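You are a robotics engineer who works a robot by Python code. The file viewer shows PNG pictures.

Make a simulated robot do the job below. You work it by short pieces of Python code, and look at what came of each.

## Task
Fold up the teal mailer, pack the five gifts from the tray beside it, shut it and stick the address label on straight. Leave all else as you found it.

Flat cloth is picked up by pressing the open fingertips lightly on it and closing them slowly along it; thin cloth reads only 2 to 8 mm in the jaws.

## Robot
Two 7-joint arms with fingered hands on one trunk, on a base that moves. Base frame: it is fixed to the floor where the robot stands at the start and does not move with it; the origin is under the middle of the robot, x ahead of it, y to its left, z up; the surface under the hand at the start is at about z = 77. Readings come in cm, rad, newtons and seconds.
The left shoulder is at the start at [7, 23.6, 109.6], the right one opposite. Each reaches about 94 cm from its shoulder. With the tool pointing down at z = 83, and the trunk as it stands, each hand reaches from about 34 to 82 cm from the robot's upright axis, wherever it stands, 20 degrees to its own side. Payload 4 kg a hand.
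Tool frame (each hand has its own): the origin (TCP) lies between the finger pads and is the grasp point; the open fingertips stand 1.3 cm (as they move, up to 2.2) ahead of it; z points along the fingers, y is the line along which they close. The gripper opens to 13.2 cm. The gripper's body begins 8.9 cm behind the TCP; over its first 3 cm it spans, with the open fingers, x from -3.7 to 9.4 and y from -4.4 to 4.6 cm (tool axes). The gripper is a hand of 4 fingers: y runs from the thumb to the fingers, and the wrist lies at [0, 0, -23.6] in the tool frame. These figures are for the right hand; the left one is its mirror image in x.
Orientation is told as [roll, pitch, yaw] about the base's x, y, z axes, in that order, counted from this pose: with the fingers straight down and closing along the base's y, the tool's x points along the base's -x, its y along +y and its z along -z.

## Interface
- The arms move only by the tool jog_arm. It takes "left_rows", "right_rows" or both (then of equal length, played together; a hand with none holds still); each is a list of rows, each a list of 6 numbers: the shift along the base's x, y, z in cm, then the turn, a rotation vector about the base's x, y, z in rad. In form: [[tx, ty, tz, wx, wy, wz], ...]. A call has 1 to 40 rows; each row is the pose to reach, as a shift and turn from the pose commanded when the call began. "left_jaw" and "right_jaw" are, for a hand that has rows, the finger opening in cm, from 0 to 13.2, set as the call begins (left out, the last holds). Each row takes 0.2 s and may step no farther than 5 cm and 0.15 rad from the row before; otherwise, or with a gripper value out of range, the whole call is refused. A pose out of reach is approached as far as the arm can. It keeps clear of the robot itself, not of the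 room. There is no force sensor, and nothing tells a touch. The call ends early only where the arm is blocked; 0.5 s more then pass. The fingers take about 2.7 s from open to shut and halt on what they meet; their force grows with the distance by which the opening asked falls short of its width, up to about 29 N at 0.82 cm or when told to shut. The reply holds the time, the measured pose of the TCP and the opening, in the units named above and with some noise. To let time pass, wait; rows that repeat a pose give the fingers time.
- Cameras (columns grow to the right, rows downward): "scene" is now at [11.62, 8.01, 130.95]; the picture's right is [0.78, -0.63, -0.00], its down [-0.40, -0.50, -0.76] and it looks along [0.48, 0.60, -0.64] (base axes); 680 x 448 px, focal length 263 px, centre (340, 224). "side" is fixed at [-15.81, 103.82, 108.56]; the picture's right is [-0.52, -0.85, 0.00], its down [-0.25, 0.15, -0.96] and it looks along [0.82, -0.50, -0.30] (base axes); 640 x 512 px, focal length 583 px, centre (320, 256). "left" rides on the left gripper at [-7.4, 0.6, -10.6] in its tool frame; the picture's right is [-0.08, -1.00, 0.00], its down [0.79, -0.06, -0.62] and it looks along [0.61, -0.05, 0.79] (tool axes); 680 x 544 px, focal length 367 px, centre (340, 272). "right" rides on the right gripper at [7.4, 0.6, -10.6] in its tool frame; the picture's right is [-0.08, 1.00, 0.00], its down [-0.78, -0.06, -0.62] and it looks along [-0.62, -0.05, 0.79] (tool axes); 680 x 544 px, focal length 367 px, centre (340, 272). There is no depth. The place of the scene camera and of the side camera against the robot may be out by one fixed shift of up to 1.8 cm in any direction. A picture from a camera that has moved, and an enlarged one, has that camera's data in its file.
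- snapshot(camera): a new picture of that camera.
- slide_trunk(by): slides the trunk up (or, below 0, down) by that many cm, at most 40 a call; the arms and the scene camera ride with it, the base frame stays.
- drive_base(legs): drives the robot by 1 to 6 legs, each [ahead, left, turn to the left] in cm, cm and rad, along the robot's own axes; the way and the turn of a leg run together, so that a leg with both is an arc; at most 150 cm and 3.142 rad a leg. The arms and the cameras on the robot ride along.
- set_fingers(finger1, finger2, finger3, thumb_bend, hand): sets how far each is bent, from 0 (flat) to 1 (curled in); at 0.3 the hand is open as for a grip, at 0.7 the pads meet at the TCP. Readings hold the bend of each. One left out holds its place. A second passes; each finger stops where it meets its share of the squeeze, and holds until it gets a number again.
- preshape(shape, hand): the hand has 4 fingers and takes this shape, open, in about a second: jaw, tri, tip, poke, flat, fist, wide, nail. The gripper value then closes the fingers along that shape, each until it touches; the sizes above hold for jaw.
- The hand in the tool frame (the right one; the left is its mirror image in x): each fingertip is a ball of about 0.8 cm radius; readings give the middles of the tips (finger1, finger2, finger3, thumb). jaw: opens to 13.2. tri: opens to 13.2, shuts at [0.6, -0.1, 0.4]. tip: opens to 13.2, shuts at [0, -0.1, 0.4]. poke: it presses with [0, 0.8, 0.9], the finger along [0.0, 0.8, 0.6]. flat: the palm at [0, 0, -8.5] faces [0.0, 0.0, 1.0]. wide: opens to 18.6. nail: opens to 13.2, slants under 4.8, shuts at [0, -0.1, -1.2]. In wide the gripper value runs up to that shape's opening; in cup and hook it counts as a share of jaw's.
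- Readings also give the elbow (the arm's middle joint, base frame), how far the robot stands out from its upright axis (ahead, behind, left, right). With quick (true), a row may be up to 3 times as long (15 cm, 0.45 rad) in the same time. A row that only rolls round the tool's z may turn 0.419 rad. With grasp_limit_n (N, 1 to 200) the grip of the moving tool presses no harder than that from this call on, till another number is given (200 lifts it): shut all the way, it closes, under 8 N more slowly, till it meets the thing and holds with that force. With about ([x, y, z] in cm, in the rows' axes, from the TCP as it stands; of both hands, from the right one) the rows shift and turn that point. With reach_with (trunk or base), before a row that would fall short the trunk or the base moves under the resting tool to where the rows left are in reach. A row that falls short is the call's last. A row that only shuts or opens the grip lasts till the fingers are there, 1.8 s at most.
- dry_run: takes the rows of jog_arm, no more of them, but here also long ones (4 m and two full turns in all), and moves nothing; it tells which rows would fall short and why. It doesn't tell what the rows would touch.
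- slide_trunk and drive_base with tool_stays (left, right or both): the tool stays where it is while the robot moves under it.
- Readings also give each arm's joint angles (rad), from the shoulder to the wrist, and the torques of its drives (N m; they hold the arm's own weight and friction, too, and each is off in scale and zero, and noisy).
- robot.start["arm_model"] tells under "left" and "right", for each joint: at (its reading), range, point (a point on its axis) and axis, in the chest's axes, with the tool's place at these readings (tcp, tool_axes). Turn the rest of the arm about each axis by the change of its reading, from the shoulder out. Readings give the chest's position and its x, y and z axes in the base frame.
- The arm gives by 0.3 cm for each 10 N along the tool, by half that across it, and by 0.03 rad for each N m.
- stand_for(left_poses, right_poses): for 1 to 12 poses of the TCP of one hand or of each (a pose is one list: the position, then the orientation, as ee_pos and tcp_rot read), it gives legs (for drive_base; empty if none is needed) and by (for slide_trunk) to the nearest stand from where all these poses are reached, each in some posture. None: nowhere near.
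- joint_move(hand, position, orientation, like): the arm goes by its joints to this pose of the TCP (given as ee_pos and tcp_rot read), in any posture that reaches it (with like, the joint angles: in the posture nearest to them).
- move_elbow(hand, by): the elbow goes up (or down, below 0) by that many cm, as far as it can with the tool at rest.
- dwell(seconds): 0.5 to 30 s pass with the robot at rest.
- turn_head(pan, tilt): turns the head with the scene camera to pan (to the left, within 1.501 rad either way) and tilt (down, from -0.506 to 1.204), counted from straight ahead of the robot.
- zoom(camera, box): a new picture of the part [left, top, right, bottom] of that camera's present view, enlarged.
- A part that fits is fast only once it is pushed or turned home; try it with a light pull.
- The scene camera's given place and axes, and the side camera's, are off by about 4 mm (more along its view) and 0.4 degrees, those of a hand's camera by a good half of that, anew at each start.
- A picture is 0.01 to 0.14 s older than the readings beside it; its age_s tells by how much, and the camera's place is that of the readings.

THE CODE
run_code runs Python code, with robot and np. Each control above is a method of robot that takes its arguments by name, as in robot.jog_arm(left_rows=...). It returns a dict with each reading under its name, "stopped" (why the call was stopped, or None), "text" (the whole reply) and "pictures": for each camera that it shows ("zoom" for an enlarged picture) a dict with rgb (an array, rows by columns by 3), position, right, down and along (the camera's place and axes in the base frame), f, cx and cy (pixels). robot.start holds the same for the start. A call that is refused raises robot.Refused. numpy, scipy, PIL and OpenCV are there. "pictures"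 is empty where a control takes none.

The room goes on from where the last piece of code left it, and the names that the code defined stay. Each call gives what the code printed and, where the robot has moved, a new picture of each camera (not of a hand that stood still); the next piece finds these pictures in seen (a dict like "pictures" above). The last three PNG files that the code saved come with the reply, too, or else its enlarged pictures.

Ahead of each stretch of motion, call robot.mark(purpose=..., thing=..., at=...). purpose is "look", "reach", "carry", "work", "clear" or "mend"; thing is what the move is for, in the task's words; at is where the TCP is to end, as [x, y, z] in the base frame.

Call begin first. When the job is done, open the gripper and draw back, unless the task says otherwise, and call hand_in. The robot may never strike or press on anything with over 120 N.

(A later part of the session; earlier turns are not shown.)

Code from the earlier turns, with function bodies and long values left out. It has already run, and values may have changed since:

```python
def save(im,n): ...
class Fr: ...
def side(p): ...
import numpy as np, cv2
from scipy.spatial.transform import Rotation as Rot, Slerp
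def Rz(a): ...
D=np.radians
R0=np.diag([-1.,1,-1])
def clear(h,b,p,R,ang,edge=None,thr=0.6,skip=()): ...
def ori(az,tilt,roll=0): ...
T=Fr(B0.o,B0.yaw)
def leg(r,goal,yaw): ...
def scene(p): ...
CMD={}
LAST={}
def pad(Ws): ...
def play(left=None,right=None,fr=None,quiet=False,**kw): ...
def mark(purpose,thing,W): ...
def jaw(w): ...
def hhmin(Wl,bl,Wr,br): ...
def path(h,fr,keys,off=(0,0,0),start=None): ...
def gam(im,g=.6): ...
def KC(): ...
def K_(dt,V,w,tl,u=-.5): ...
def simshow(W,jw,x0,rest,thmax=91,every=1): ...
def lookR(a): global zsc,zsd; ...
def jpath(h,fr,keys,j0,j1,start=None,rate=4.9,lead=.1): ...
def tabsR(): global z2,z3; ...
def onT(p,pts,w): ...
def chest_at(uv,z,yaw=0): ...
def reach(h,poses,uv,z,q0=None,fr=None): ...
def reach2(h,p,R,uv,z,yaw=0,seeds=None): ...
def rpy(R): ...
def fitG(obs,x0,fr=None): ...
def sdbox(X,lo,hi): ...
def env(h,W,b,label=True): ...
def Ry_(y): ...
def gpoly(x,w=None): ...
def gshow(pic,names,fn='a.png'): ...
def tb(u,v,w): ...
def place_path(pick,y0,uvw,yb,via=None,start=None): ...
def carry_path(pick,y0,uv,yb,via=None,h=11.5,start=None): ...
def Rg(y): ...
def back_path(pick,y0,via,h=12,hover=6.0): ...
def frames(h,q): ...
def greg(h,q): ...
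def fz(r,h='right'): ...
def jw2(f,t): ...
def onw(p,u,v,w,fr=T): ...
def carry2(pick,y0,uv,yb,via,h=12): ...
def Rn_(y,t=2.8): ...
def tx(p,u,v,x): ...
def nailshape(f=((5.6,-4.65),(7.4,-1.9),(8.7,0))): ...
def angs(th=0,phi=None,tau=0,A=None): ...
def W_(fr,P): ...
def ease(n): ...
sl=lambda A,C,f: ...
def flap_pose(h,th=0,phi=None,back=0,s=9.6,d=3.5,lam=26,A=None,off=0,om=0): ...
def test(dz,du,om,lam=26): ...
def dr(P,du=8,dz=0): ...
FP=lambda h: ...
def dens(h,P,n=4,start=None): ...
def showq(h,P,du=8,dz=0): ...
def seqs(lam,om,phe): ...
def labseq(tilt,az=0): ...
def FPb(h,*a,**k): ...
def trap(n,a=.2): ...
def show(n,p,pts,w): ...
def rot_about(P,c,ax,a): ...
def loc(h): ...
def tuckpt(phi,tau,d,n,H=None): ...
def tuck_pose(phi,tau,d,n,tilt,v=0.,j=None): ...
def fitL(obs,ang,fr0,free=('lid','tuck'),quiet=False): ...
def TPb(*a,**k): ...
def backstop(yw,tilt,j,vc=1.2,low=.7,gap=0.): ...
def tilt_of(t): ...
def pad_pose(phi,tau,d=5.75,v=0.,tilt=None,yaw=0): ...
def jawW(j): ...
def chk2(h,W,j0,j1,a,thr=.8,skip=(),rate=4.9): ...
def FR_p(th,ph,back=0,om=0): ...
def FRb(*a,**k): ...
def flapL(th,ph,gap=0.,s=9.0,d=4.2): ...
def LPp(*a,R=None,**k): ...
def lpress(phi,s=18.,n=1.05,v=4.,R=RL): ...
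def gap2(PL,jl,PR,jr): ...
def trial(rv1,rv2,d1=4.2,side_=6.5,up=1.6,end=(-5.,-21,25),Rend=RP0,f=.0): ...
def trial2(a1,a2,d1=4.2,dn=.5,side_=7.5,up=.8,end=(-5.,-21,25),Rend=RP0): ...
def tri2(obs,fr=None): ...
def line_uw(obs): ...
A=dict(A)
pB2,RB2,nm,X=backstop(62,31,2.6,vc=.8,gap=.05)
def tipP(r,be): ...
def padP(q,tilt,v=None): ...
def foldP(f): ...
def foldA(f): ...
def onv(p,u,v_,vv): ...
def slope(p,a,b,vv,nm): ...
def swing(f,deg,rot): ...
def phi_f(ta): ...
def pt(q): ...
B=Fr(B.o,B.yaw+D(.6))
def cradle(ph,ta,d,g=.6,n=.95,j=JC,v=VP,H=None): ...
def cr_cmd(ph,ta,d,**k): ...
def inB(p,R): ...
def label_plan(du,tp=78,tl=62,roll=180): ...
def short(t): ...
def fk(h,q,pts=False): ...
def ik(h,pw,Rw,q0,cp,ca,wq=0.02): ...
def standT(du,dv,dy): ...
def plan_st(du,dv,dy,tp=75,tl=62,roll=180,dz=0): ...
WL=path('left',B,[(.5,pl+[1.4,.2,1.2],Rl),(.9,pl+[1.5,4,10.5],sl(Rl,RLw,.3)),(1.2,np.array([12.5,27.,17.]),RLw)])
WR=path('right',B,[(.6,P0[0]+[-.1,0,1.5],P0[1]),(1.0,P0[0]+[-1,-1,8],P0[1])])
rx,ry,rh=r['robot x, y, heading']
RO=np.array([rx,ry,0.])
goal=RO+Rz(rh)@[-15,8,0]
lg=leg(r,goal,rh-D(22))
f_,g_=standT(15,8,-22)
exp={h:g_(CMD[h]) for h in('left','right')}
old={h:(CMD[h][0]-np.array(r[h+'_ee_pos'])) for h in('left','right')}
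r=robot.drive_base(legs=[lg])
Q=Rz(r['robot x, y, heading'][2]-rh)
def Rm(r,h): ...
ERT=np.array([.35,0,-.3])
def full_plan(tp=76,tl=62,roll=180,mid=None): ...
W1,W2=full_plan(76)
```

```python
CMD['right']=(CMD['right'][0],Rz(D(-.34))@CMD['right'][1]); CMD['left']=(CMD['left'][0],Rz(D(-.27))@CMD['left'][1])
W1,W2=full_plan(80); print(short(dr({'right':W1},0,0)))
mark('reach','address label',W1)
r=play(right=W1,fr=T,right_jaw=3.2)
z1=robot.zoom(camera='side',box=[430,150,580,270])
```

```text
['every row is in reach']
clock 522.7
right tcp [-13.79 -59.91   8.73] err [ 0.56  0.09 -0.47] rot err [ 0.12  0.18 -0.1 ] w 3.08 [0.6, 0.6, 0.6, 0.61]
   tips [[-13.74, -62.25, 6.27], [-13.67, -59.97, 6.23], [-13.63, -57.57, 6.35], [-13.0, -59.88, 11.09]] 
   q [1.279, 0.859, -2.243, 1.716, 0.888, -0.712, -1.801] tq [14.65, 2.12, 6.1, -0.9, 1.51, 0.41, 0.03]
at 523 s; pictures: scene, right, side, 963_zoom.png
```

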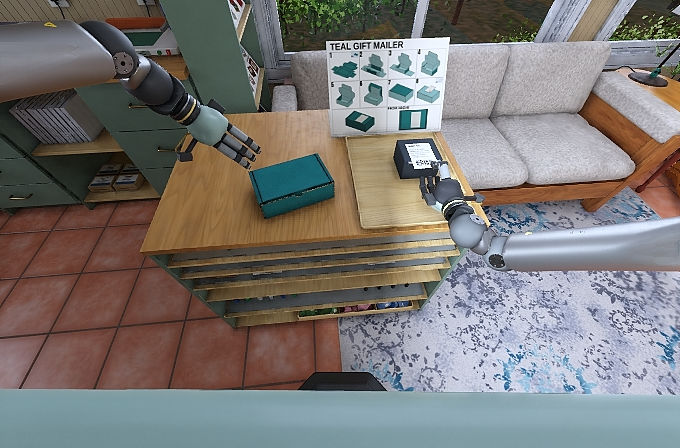

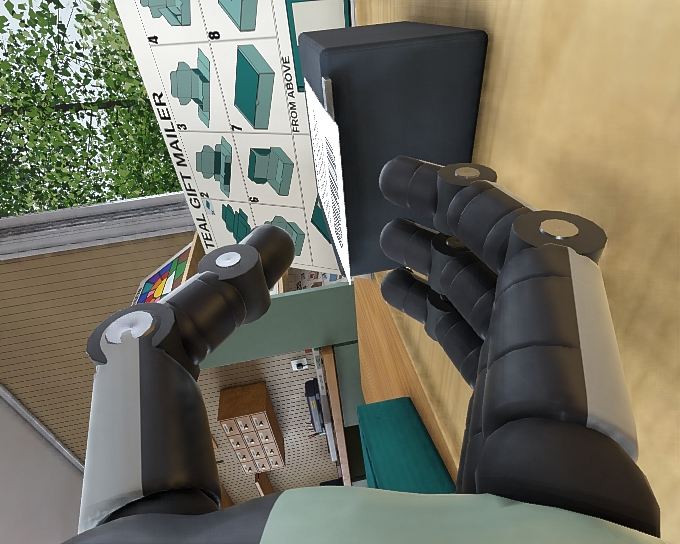

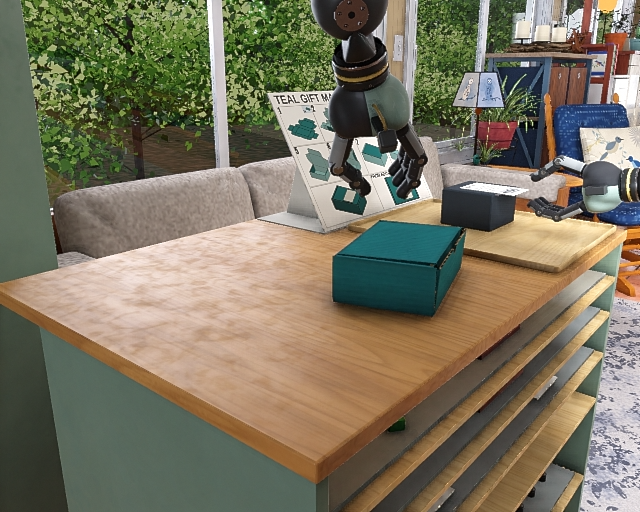

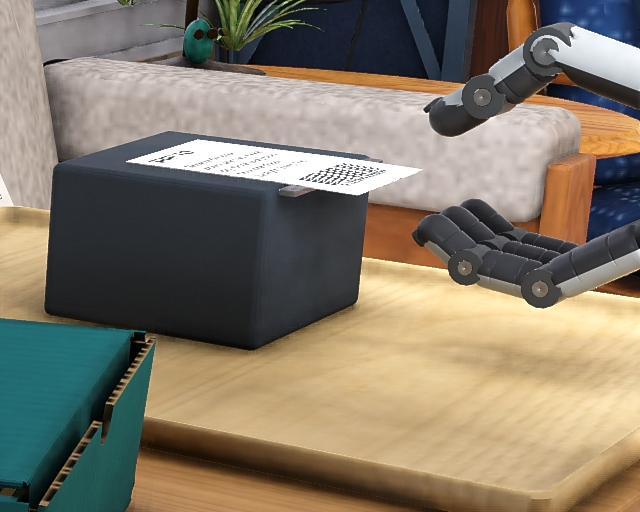

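```python
zr=robot.zoom(camera='right',box=[200,60,490,292])['pictures']['zoom']
zc=scene(robot.zoom(camera='scene',box=[380,130,470,190])['pictures']['zoom'])
zs=side(z1['pictures']['zoom'])
```

```text
at 523 s; pictures: 965_zoom.png, 966_zoom.png
```

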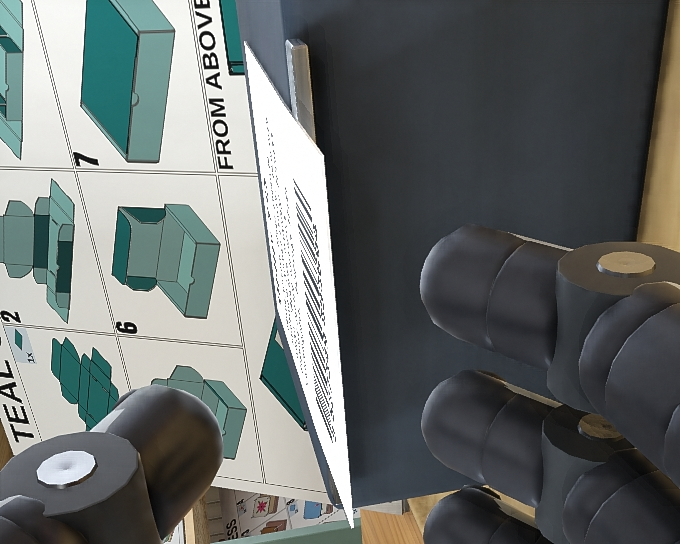

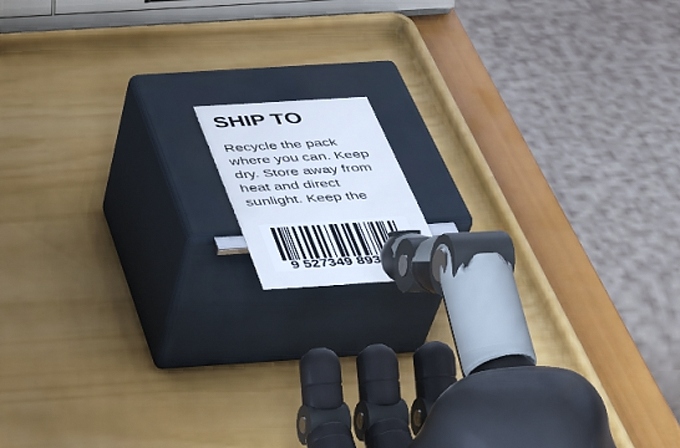

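```python
NL=tri2([(zr,353,528),(zc,263,290),(zs,358,195)],T); NR=tri2([(zr,324,156),(zs,423,170)],T); FR_=tri2([(zr,245,41),(zc,365,97)],T); FL=tri2([(zr,275,305),(zc,193,106),(zs,126,162)],T)
print('NL',NL,'\nNR',NR,'\nFR',FR_,'\nFL',FL)
print('scene only',[onw(zc,u,v,8.08,T).round(2) for u,v in ((263,290),(193,106),(365,97),(380,284))])
print('bar',onw(zc,217,250,7.95,T).round(2),onw(zc,215,238,7.95,T).round(2),'disp front bottom',onw(zc,158,368,.5,T).round(2))
print('right cam at w',[onw(zr,u,v,8.08,T).round(2) for u,v in ((353,528),(324,156),(245,41))], T.l(zr['position']).round(2))
```

```text
NL (array([-10.81, -55.99,   7.99]), [0.11, 0.05, 0.12]) 
NR (array([-10.86, -63.4 ,   7.98]), [0.08, 0.08]) 
FR (array([  0.18, -63.5 ,   8.28]), [0.09, 0.09]) 
FL (array([  0.54, -56.05,   8.15]), [0.15, 0.07, 0.18])
scene only [array([-10.93, -55.99,   8.08]), array([  0.65, -56.17,   8.08]), array([  0.53, -63.74,   8.08]), array([-11.05, -60.71,   8.08])]
bar [ -8.3  -54.86   7.95] [ -7.59 -54.97   7.95] disp front bottom [ -7.29 -54.17   0.5 ]
right cam at w [array([-10.67, -55.87,   8.08]), array([-10.96, -63.45,   8.08]), array([  2.01, -63.16,   8.08])] [-24.47 -67.19  10.08]
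at 523 s; pictures: none, as the robot has not moved
```

```python
ERT=np.array([.52,.08,-.45]); Rg=ori(-.9,80,180); pg=np.array([-10.0,-59.72,8.02])
W=path('right',T,[(.6,pg+[-1.6,0,.2]-ERT,Rg),(.6,pg-ERT,Rg)])
mark('reach','address label',W)
r=play(right=W,fr=T)
e=T.l(np.array(r['right_ee_pos']))-pg; print('miss',e.round(2)); assert np.abs(e).max()<.3
r=play(right=[CMD['right']],fr=T,right_jaw=0,grasp_limit_n=12)
z1=robot.zoom(camera='side',box=[430,150,580,270])
zc=scene(robot.zoom(camera='scene',box=[380,130,470,190])['pictures']['zoom'])
```

```text
clock 524.2
right tcp [ -9.99 -59.84   8.04] err [ 0.53 -0.04 -0.43] rot err [ 0.06 -0.04  0.26] w 3.08 [0.6, 0.6, 0.6, 0.61]
   tips [[-9.91, -62.18, 5.58], [-9.86, -59.9, 5.54], [-9.84, -57.5, 5.65], [-9.21, -59.8, 10.4]] 
   q [1.229, 0.81, -2.124, 1.585, 0.763, -0.661, -1.73] tq [15.87, 2.77, 6.47, -0.96, 1.4, 0.38, 0.04]
miss [ 0.01 -0.12  0.02]
clock 525.9
right tcp [-10.03 -59.82   8.07] err [ 0.49 -0.02 -0.4 ] rot err [0.06 0.01 0.14] w 0.0 [0.71, 0.7, 0.71, 0.7]
   tips [[-9.57, -62.11, 7.62], [-9.5, -59.83, 7.3], [-9.61, -57.47, 7.32], [-9.47, -59.85, 8.95]] 
   q [1.229, 0.812, -2.124, 1.587, 0.763, -0.663, -1.73] tq [16.43, 2.28, 6.8, -1.51, 1.46, 0.41, 0.06]
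at 526 s; pictures: scene, right, side, 969_zoom.png, 970_zoom.png
```

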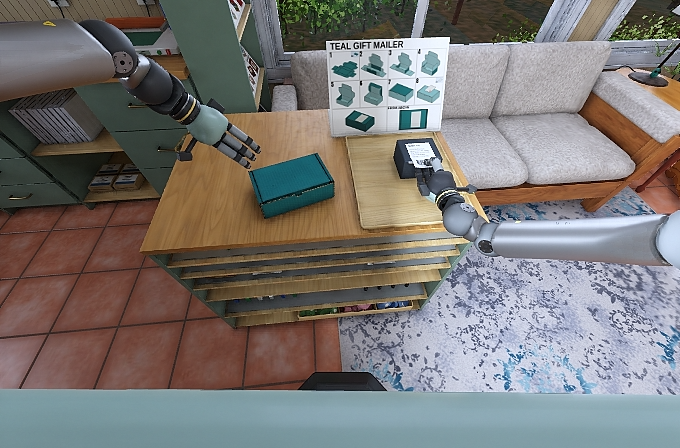

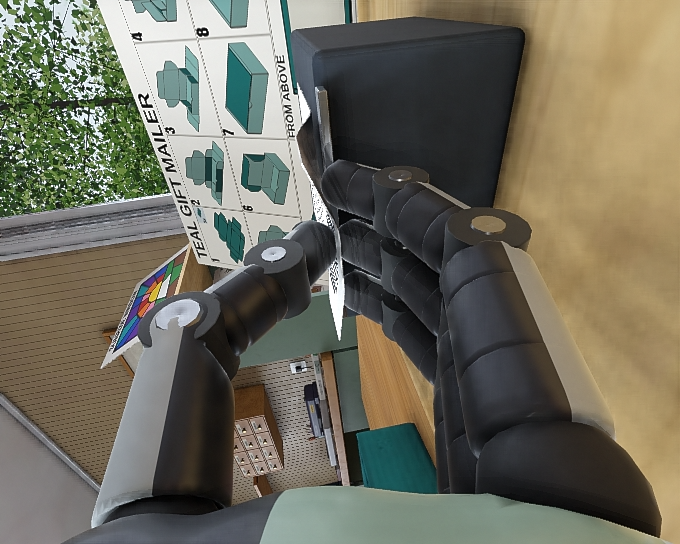

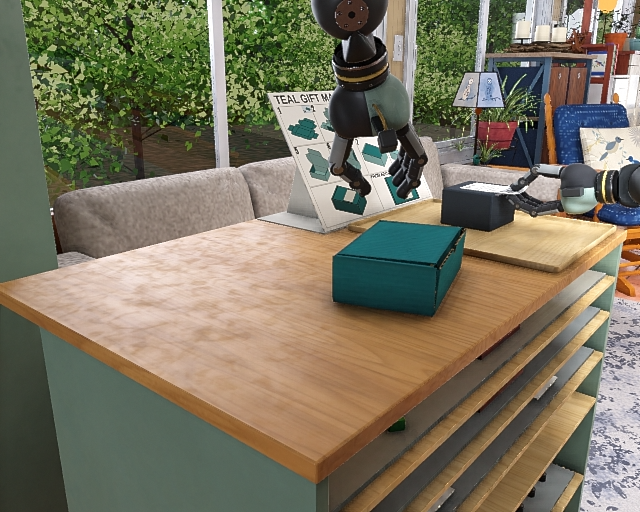

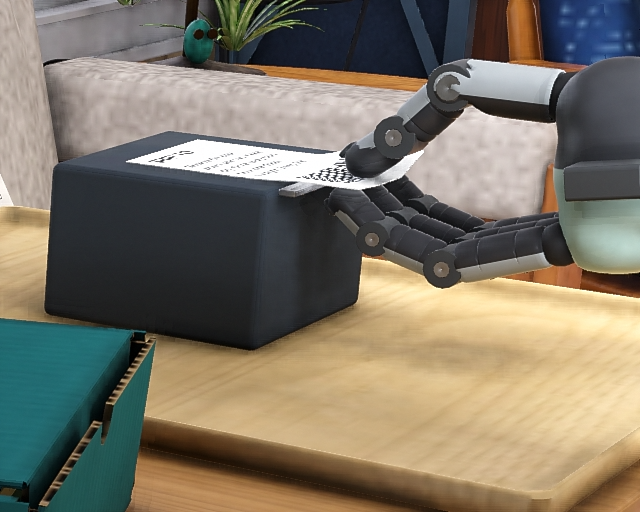

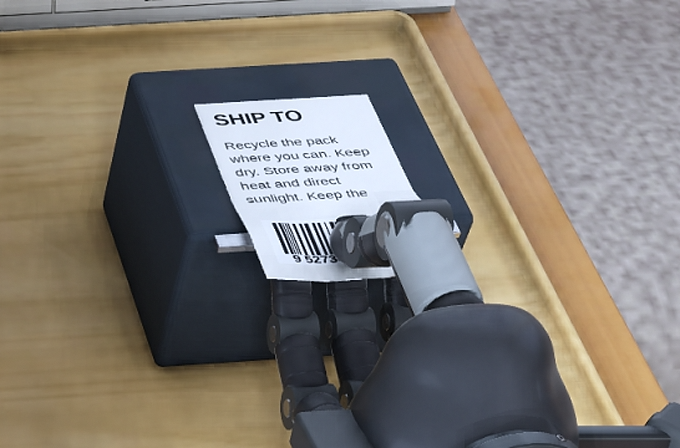

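```python
PIN=np.array([0,-.1,.45])
p0,R0g=T.l(CMD['right'][0]),T.R.T@CMD['right'][1]; c0=p0+R0g@PIN
def peel(du,dw,tilt):
    R=ori(-.9,tilt,180); return c0+[du,-.016*du,dw]-R@PIN,R
W=path('right',T,[(.6,*peel(.15,1.2,72)),(.9,*peel(.85,3.2,62))])
print(short(dr({'right':W},0,0)))
mark('work','address label',W)
r=play(right=W,fr=T)
z1=robot.zoom(camera='side',box=[430,140,580,260])
zc=scene(robot.zoom(camera='scene',box=[380,130,470,190])['pictures']['zoom'])
```

```text
['every row is in reach']
clock 527.9
right tcp [ -9.04 -59.78  11.38] err [ 0.61  0.04 -0.43] rot err [ 0.4  -0.17 -0.14] w 0.0 [0.75, 0.7, 0.73, 0.7]
   tips [[-8.83, -62.06, 11.57], [-8.81, -59.76, 10.36], [-8.9, -57.46, 11.09], [-8.73, -59.8, 11.72]] 
   q [1.417, 0.918, -1.909, 1.728, -0.061, -0.681, -1.354] tq [17.03, 1.22, 8.56, -1.39, 1.16, 0.05, 0.11]
at 528 s; pictures: scene, right, side, 974_zoom.png, 975_zoom.png
```

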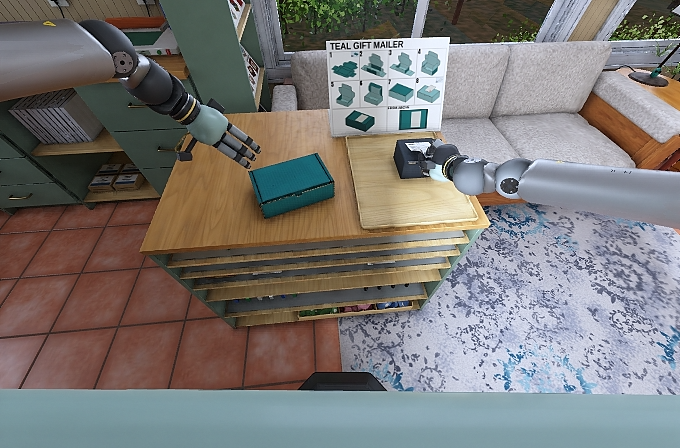

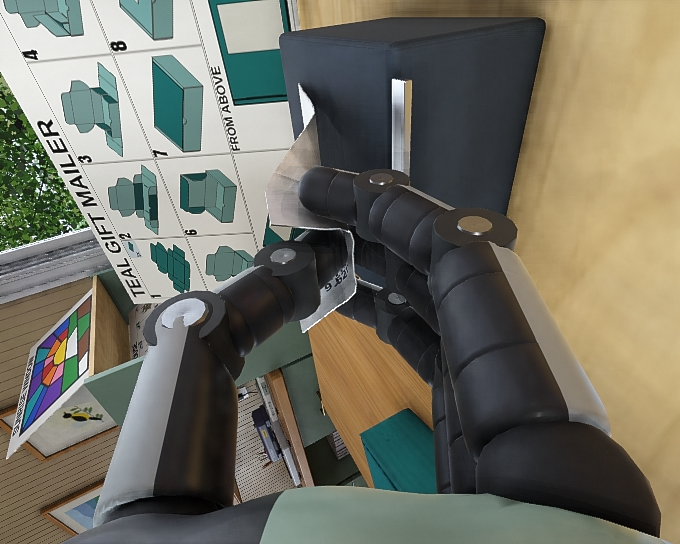

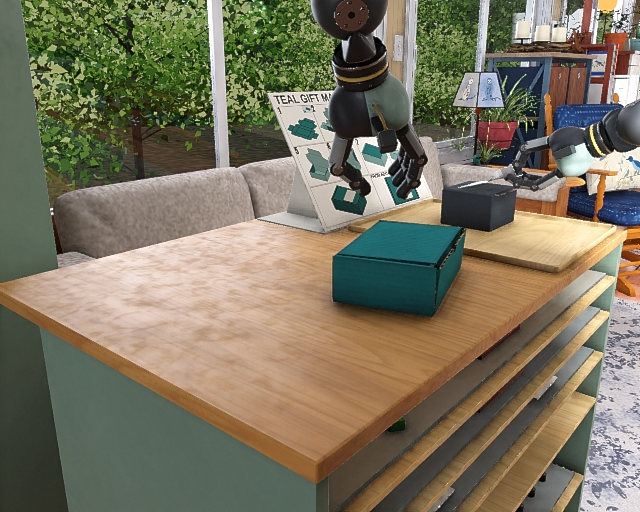

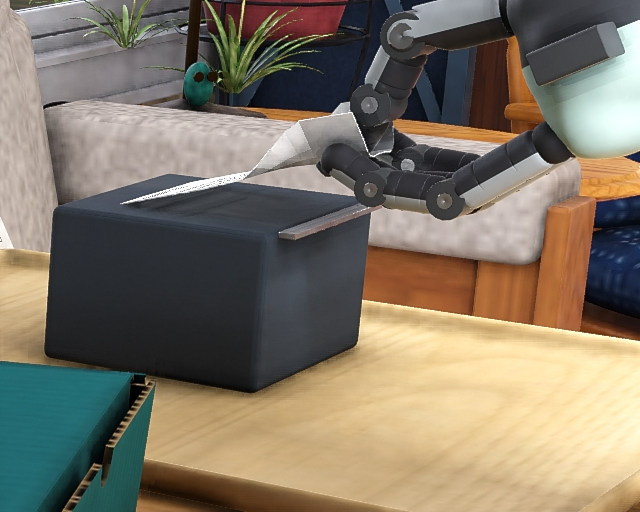

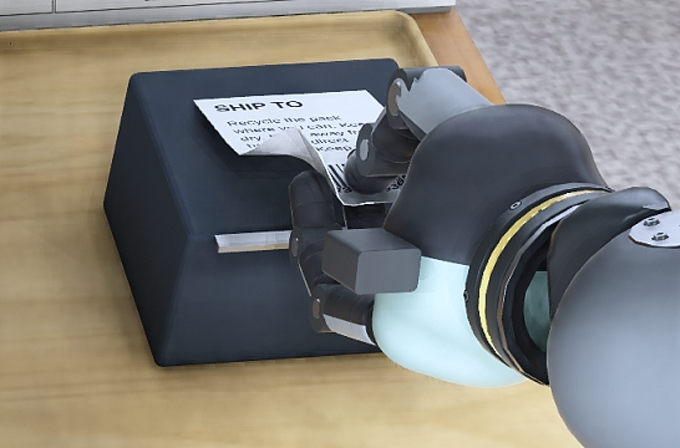

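```python
robot.mark(purpose='mend',thing='address label',at=[float(v) for v in CMD['right'][0]])
r=robot.set_fingers(finger1=.69,finger3=.69,finger2=.74,thumb_bend=.74,hand='right'); LAST['r']=r
print(r['right_bend'],r['right_fingertips'],r['right_width'],r['stopped'])
z1=robot.zoom(camera='side',box=[430,140,580,260])
zc=scene(robot.zoom(camera='scene',box=[380,130,470,190])['pictures']['zoom'])
```

```text
[0.71, 0.69, 0.69, 0.72] [[2.35, 0.69, 0.42], [0.03, 0.89, 0.61], [-2.3, 0.87, 0.46], [0.01, -0.24, -0.14]] 1.08 None
at 529 s; pictures: scene, right, side, 978_zoom.png, 979_zoom.png
```

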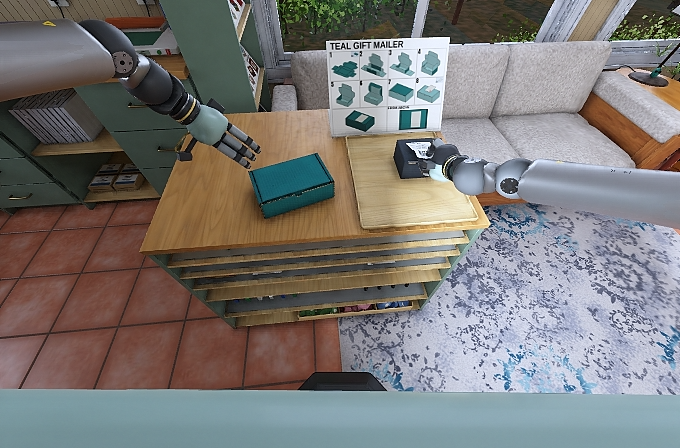

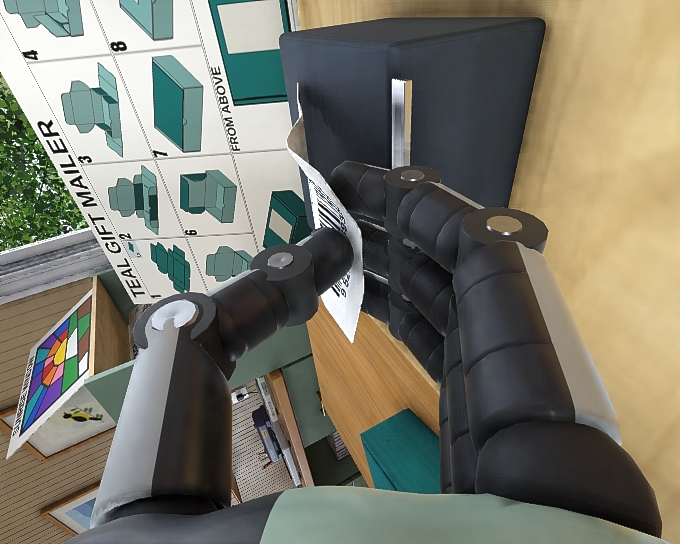

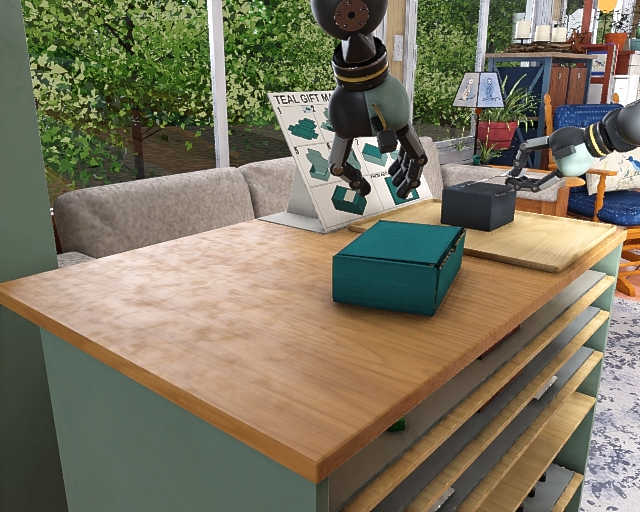

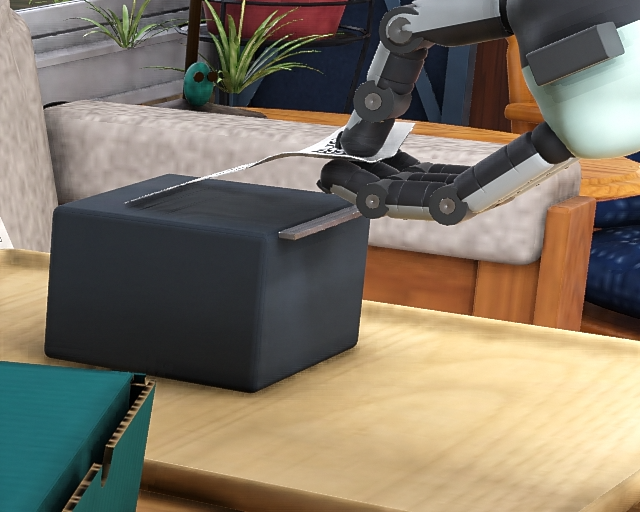

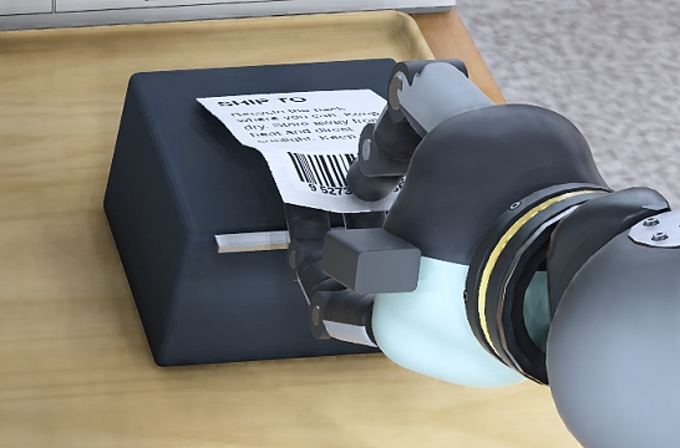

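```python
W=path('right',T,[(.7,*peel(1.7,5.6,58)),(.9,*peel(1.7,9.0,56))])
print(short(dr({'right':W},0,0)))
mark('carry','address label',W)
r=play(right=W,fr=T)
z1=robot.zoom(camera='side',box=[430,115,580,235])
zc=scene(robot.zoom(camera='scene',box=[380,115,470,185])['pictures']['zoom'])
```

```text
['every row is in reach']
clock 530.7
right tcp [ -8.11 -59.86  17.26] err [ 0.68 -0.03 -0.4 ] rot err [ 0.05 -0.38  0.09] w 1.09 [0.7, 0.68, 0.69, 0.72]
   tips [[-8.15, -62.16, 16.21], [-8.16, -59.91, 16.1], [-8.17, -57.55, 16.28], [-8.17, -59.93, 17.46]] 
   q [1.546, 0.918, -1.791, 1.738, -0.466, -0.609, -1.155] tq [17.89, 0.4, 8.66, -1.59, 1.03, 0.0, 0.05]
at 531 s; pictures: scene, right, side, 983_zoom.png, 984_zoom.png
```

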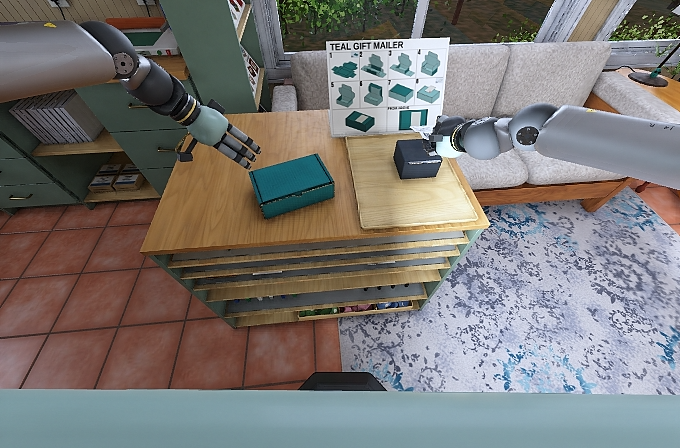

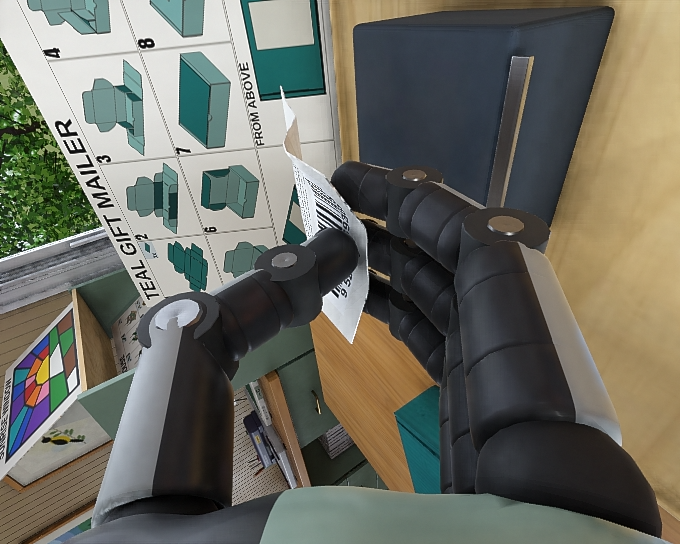

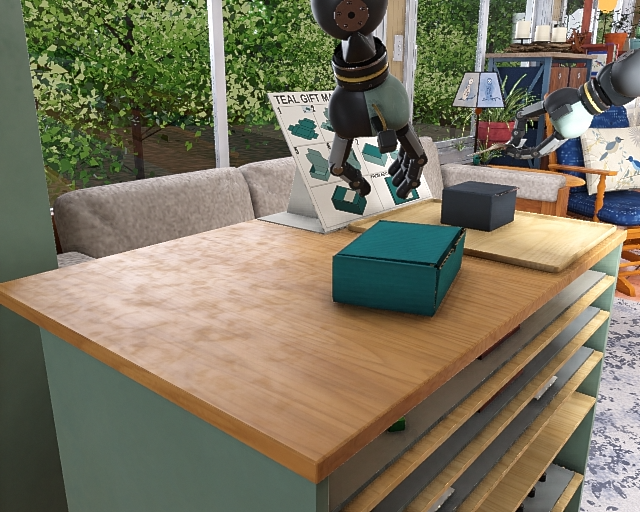

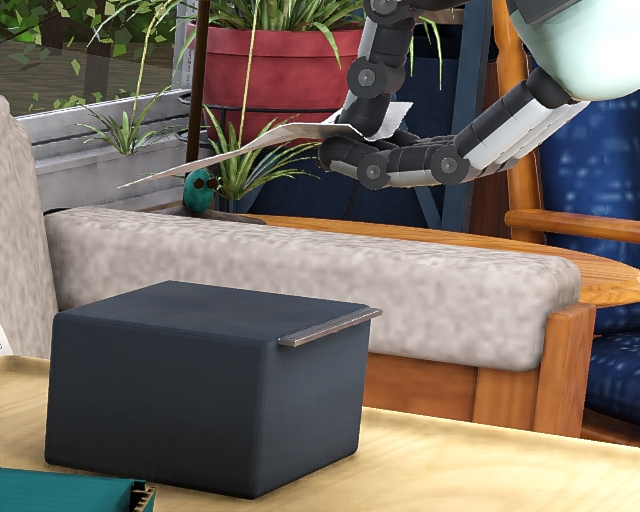

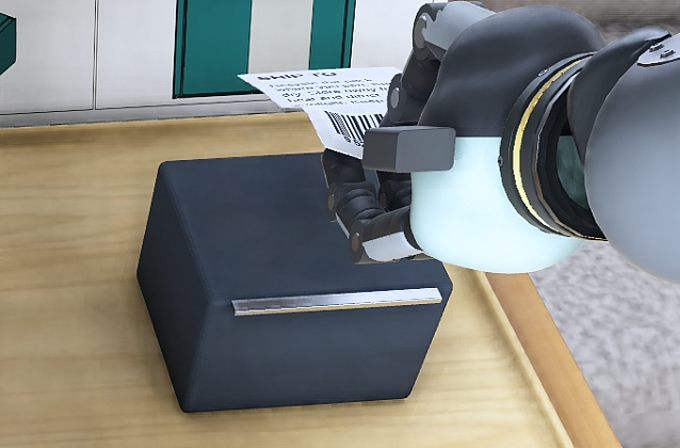

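```python
zs=side(z1['pictures']['zoom']); zr=robot.zoom(camera='right',box=[150,70,510,358])['pictures']['zoom']
zb=scene(robot.zoom(camera='scene',box=[235,145,355,225])['pictures']['zoom'])
lc=robot.snapshot(camera='left')['pictures']['left']
save(zr['rgb'],'o1.png'); save(gam(zb['rgb']),'o2.png'); save(gam(lc['rgb']),'o3.png')
```

```text
at 531 s; pictures: o1.png, o2.png, o3.png
```

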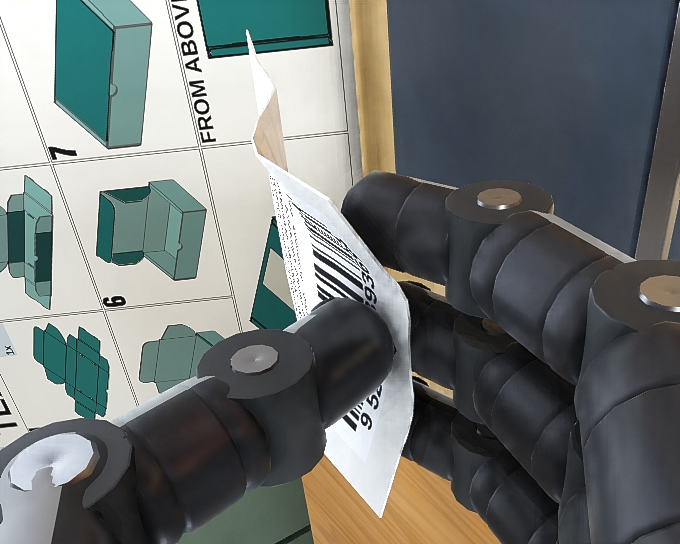

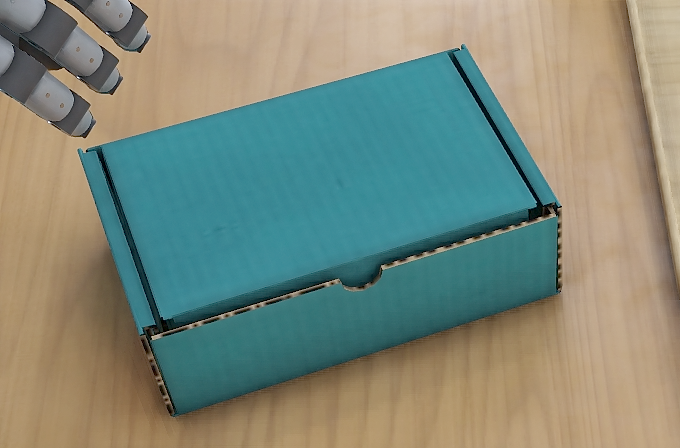

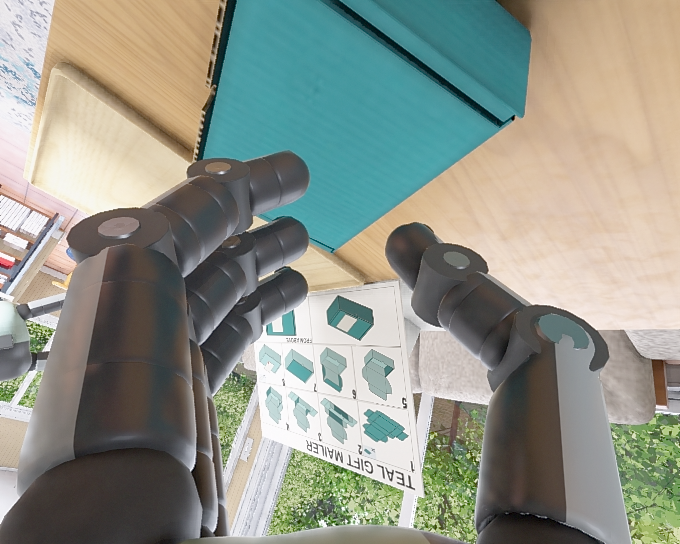

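```python
lid=np.array([onw(zb,u,v,6.85,B) for u,v in ((101,147),(447,52),(537,203),(163,318))]); print('lid scene',lid.round(2).tolist())
print('lid left cam',[onw(lc,u,v,6.85,B).round(2).tolist() for u,v in ((503,126),(331,252),(345,3),(238,3),(205,157))])
print('tri hingeL',tri2([(zb,101,147),(lc,503,126)]),'hingeR',tri2([(zb,447,52),(lc,331,252)]))
pmw=np.array(r['right_ee_pos']); Rmw=Rm(r,'right')
class TF: 
    def l(self,x): return Rmw.T@(x-pmw)
tf=TF()
obsFL=[(zs,118,187),(zc,237,74)]; obsFR=[(zr,247,31),(zc,404,67)]; obsNL=[(zr,381,517),(zs,372,141)]; obsNR=[(zr,254,152),(zs,412,103)]
for n,o in (('FL',obsFL),('FR',obsFR),('NL',obsNL),('NR',obsNR)): print(n,tri2(o,T),tri2(o,tf)[0])
```

```text
lid scene [[6.63, 9.5, 6.85], [6.86, -10.05, 6.85], [-6.16, -10.26, 6.85], [-6.42, 9.32, 6.85]]
lid left cam [[6.84, 10.27, 6.85], [6.93, -10.28, 6.85], [-2.53, 10.38, 6.85], [-6.62, 7.4, 6.85], [-6.43, -5.62, 6.85]]
tri hingeL (array([7.51, 9.57, 5.95]), [0.13, 0.13]) hingeR (array([  6.84, -10.04,   6.93]), [0.05, 0.05])
FL (array([  1.62, -56.34,  13.77]), [0.07, 0.07]) [-3.65 -2.45 10.  ]
FR (array([  0.26, -63.83,  14.52]), [0.11, 0.11]) [ 3.86 -2.39  8.53]
NL (array([ -9.89, -56.83,  17.26]), [0.61, 0.61]) [-3.    1.02 -1.52]
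NR (array([ -8.86, -64.02,  18.17]), [0.52, 0.52]) [ 4.17 -0.38 -1.09]
at 531 s; pictures: none, as the robot has not moved
```

```python
B=Fr(B.w([0,-.2,0]),B.yaw+D(.5))
FE=np.array([.1,-2.42,9.75]); Rlay=ori(0,56,180); ERB=np.array([.45,-.05,-.38])
pl_=np.array([5.95,-2.1,9.1])-Rlay@FE; print(pl_)
pr,Rr=loc('right')
W=path('right',B,[(1.5,(pr+pl_)/2+[-1,0,2.0],sl(Rr,Rlay,.5)),(1.7,pl_-ERB,Rlay)])
print(len(W),short(dr({'right':W},0,0)),hhmin([CMD['left']],jaw(2.6),W,jaw(0)))
print([B.l(p+R@FE).round(1).tolist() for p,R in W[::2]])
mark('carry','address label',W)
r=play(right=W,fr=B)
lc=robot.snapshot(camera='left')['pictures']['left']
zs=side(robot.zoom(camera='side',box=[340,175,500,303])['pictures']['zoom'])
zc=scene(robot.zoom(camera='scene',box=[240,140,360,220])['pictures']['zoom'])
save(lc['rgb'],'o1.png'); save(zs['rgb'],'o2.png'); save(zc['rgb'],'o3.png')
```

```text
[-3.49 -2.   12.55]
16 ['every row is in reach'] ((8.5, 'thd', 'f3T'), 15)
[[-2.6, -41.1, 14.2], [-1.9, -36.6, 14.1], [-0.7, -29.8, 13.9], [0.5, -23.3, 13.7], [1.7, -17.8, 13.2], [3.1, -11.6, 12.0], [4.5, -6.0, 10.6], [5.4, -2.6, 9.6]]
clock 534.4
right tcp [-3.4  -1.9  12.61] err [ 0.54  0.05 -0.32] rot err [ 0.06  0.02 -0.23] w 1.09 [0.7, 0.68, 0.69, 0.72]
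   tips [[-3.43, -4.2, 11.56], [-3.46, -1.96, 11.45], [-3.5, 0.4, 11.63], [-3.46, -1.97, 12.81]] 
   q [1.456, 0.213, -1.775, 1.604, -0.564, -0.841, -0.986] tq [19.23, -0.98, 8.28, -1.6, 0.94, -0.16, 0.02]
at 534 s; pictures: scene, right, side, o1.png, o2.png, o3.png
```

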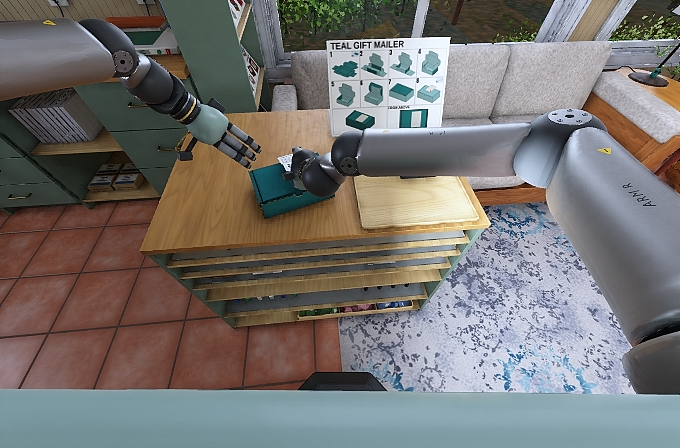

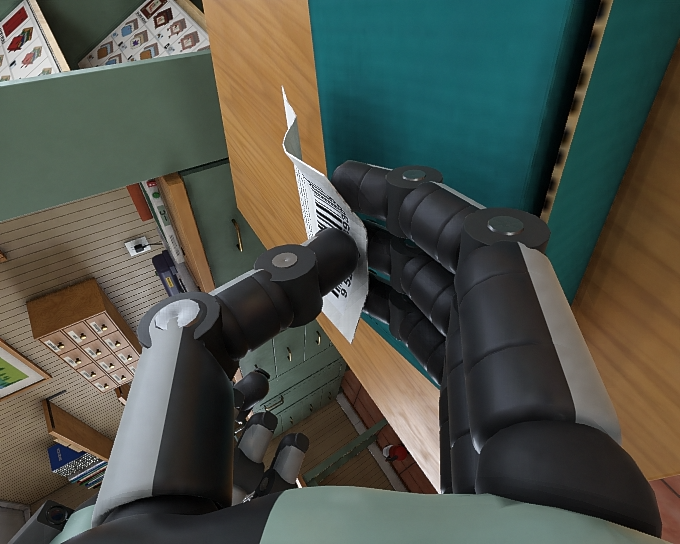

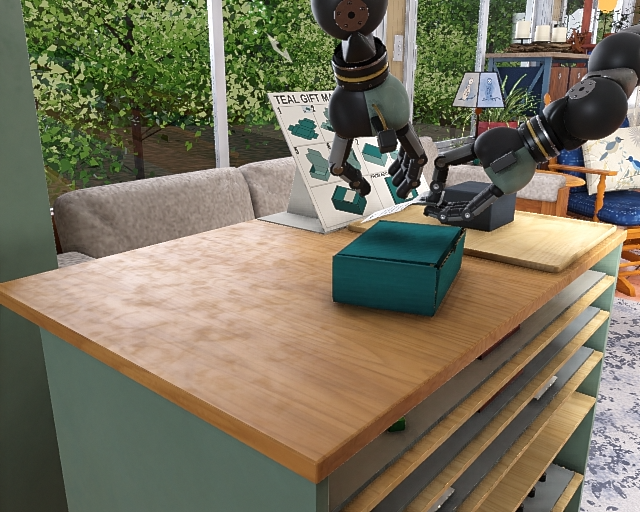

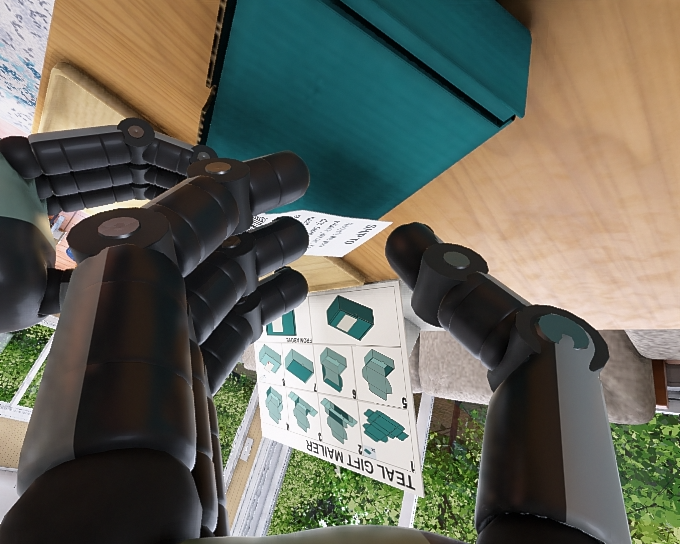

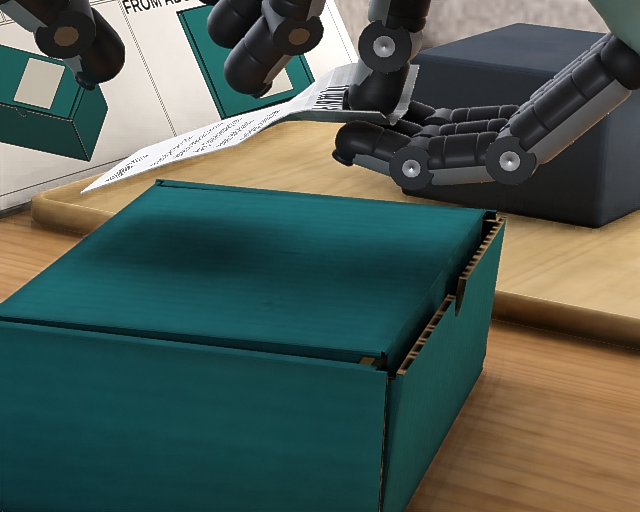

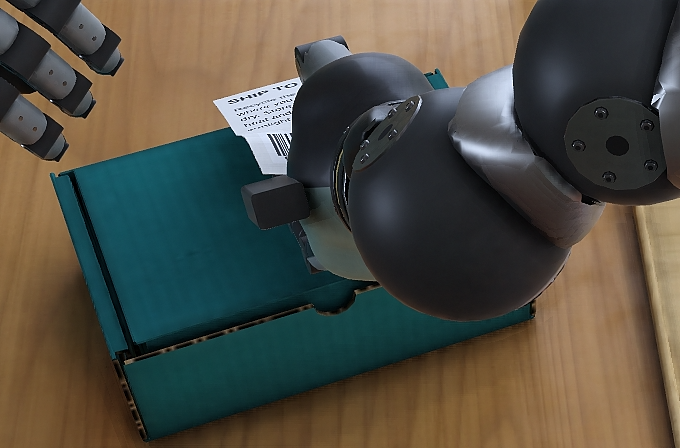

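```python
zl=robot.zoom(camera='left',box=[240,170,440,330])['pictures']['zoom']
zr=robot.zoom(camera='right',box=[200,60,440,252])['pictures']['zoom']
zs2=side(robot.zoom(camera='side',box=[350,180,450,260])['pictures']['zoom'])
save(zl['rgb'],'o1.png'); save(zr['rgb'],'o2.png'); save(zs2['rgb'],'o3.png')
```

```text
at 534 s; pictures: o1.png, o2.png, o3.png
```

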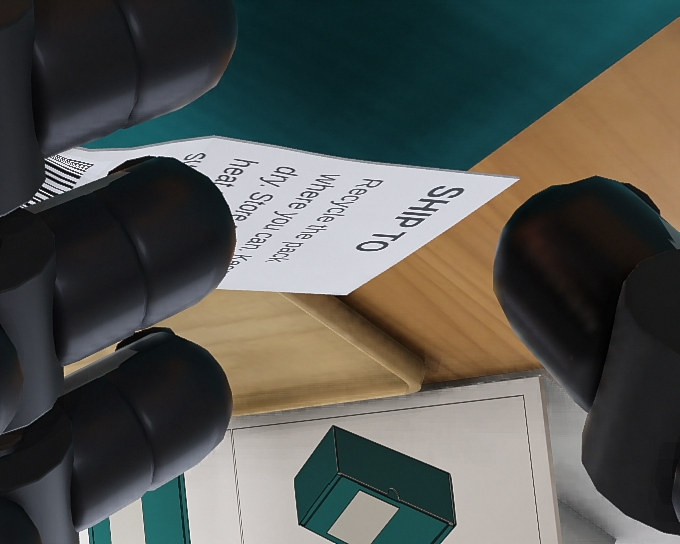

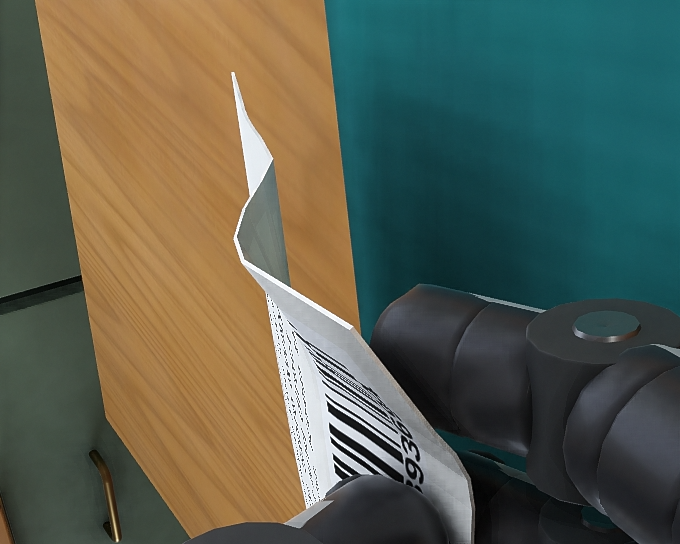

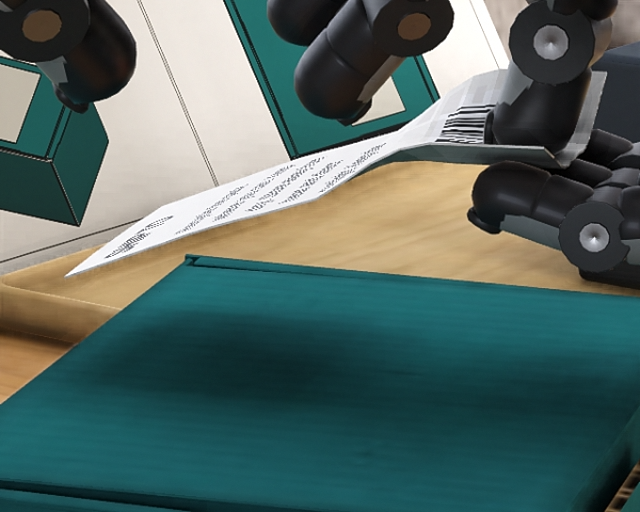

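```python
FLc=tri2([(zl,519,179),(zs2,66,276),(zc,213,101)]); FRc=tri2([(zl,345,296),(zs2,161,206),(zr,233,72)])
print('FL',FLc,'FR',FRc); d=FLc[0]-FRc[0]; print('far edge len',np.linalg.norm(d).round(2),'yaw',np.degrees(np.arctan2(-d[0],d[1])).round(2),'roll',np.degrees(np.arctan2(d[2],d[1])).round(2))
print('FR by two hand cams',tri2([(zl,345,296),(zr,233,72)]),'FL left+side',tri2([(zl,519,179),(zs2,66,276)]),'FR left+side',tri2([(zl,345,296),(zs2,161,206)]))
print('kink L',tri2([(zl,215,136),(zs2,322,195),(zc,240,135)]))
print('near R',tri2([(zr,352,328),(zs2,606,72)]), 'near L',tri2([(seen['right'],353,342),(zs2,547,152)]))
print('hinge left cam',[onw(p,u,v,6.8,B).round(2).tolist() for p,u,v in ((lc,503,126),(zl,472,169),(zl,679,16))])
print('hinge right cam',[onw(zr,u,v,6.8,B).round(2).tolist() for u,v in ((325,0),(358,330))])
print('hinge side',[onw(zs2,u,v,6.8,B).round(2).tolist() for u,v in ((0,405),(186,258))])
print('hinge scene',[onw(zc,u,v,6.8,B).round(2).tolist() for u,v in ((74,171),(230,127),(425,74))])
```

```text
FL (array([6.4 , 1.78, 9.14]), [0.23, 0.2, 0.08]) FR (array([ 6.34, -5.59,  9.26]), [0.11, 0.12, 0.05])
far edge len 7.37 yaw -0.47 roll -0.93
FR by two hand cams (array([ 6.45, -5.58,  9.24]), [0.02, 0.02]) FL left+side (array([6.13, 2.44, 9.42]), [0.17, 0.17]) FR left+side (array([ 6.28, -5.43,  9.29]), [0.11, 0.11])
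kink L (array([ 0.52,  1.61, 11.45]), [0.24, 0.22, 0.08])
near R (array([-4.46, -5.38, 13.47]), [0.07, 0.07]) near L (array([-4.53,  1.57, 13.02]), [0.11, 0.11])
hinge left cam [[6.97, 10.36, 6.8], [7.12, -1.7, 6.8], [7.08, 5.49, 6.8]]
hinge right cam [[7.1, -6.33, 6.8], [7.23, 0.38, 6.8]]
hinge side [[6.77, 4.53, 6.8], [6.9, -10.22, 6.8]]
hinge scene [[6.78, 9.61, 6.8], [6.92, 1.07, 6.8], [6.93, -10.24, 6.8]]
at 534 s; pictures: none, as the robot has not moved
```

```python
pr,Rr=loc('right'); pl,Rl=loc('left')
EL=B.l(np.array(r['left_ee_pos']))-pl; print('EL',EL.round(2))
Rr2=Rz(D(.2))@Rr
WR=path('right',B,[(.8,pr+[-.3,-.25,-1.2],Rr2),(.9,pr+[-.33,-.25,-2.45],Rr2)])
F1L=np.array([-2.3,2.08,.5])
def lpin(u,v,w,R=RB2): return np.array([u,v,w])-R@F1L-EL,R
WL=path('left',B,[(1.3,*lpin(4.6,2.5,13.2)),(1.0,*lpin(4.95,-2.0,9.6)),(.4,*lpin(4.95,-2.1,8.9))])
Ws,n=pad({'left':WL,'right':WR}); print(n,short(dr(Ws,0,0)),hhmin(WL,jaw(2.6),WR,jaw(0)))
print(clear('right',jaw(0),B.l(WR[-1][0])+ERB,Rr2,angs(92,.5,90,A),None,2))
mark('carry','address label',WR)
r=play(left=WL,right=WR,fr=B)
zs2=side(robot.zoom(camera='side',box=[340,185,470,289])['pictures']['zoom'])
zc=scene(robot.zoom(camera='scene',box=[240,140,360,220])['pictures']['zoom'])
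```

```text
EL [-0.09 -0.21 -0.13]
14 ['every row is in reach'] ((5.4, 'thd', 'f1m'), 11)
{'front': ('f3d', 1.3), 'lid': ('f1d', 1.05), 'tuck': ('f1d', 1.05)}
clock 538.2
left tcp [ 7.95 -3.07  9.68] err [-0.01 -0.53 -0.32] rot err [-0.32 -0.56  0.02] w 2.5 [0.62, 0.62, 0.62, 0.62]
   tips [[5.0, -2.61, 8.58], [6.16, -4.2, 9.78], [7.15, -5.95, 10.67], [9.93, -2.36, 8.72]] 
   q [1.634, 0.316, -2.14, 0.721, -0.674, 0.717, 0.112] tq [24.25, -0.37, 6.96, -1.4, 0.91, 0.23, -0.07]
right tcp [-3.72 -2.42  9.97] err [ 0.55 -0.22 -0.51] rot err [0.11 0.02 0.08] w 1.09 [0.7, 0.68, 0.69, 0.72]
   tips [[-3.72, -4.71, 8.92], [-3.78, -2.47, 8.81], [-3.83, -0.11, 9.0], [-3.77, -2.49, 10.17]] 
   q [1.436, 0.216, -1.845, 1.588, -0.457, -0.834, -1.035] tq [19.2, -0.54, 8.25, -1.17, 0.92, -0.17, 0.06]
at 538 s; pictures: scene, right, left, side, 1000_zoom.png, 1001_zoom.png
```

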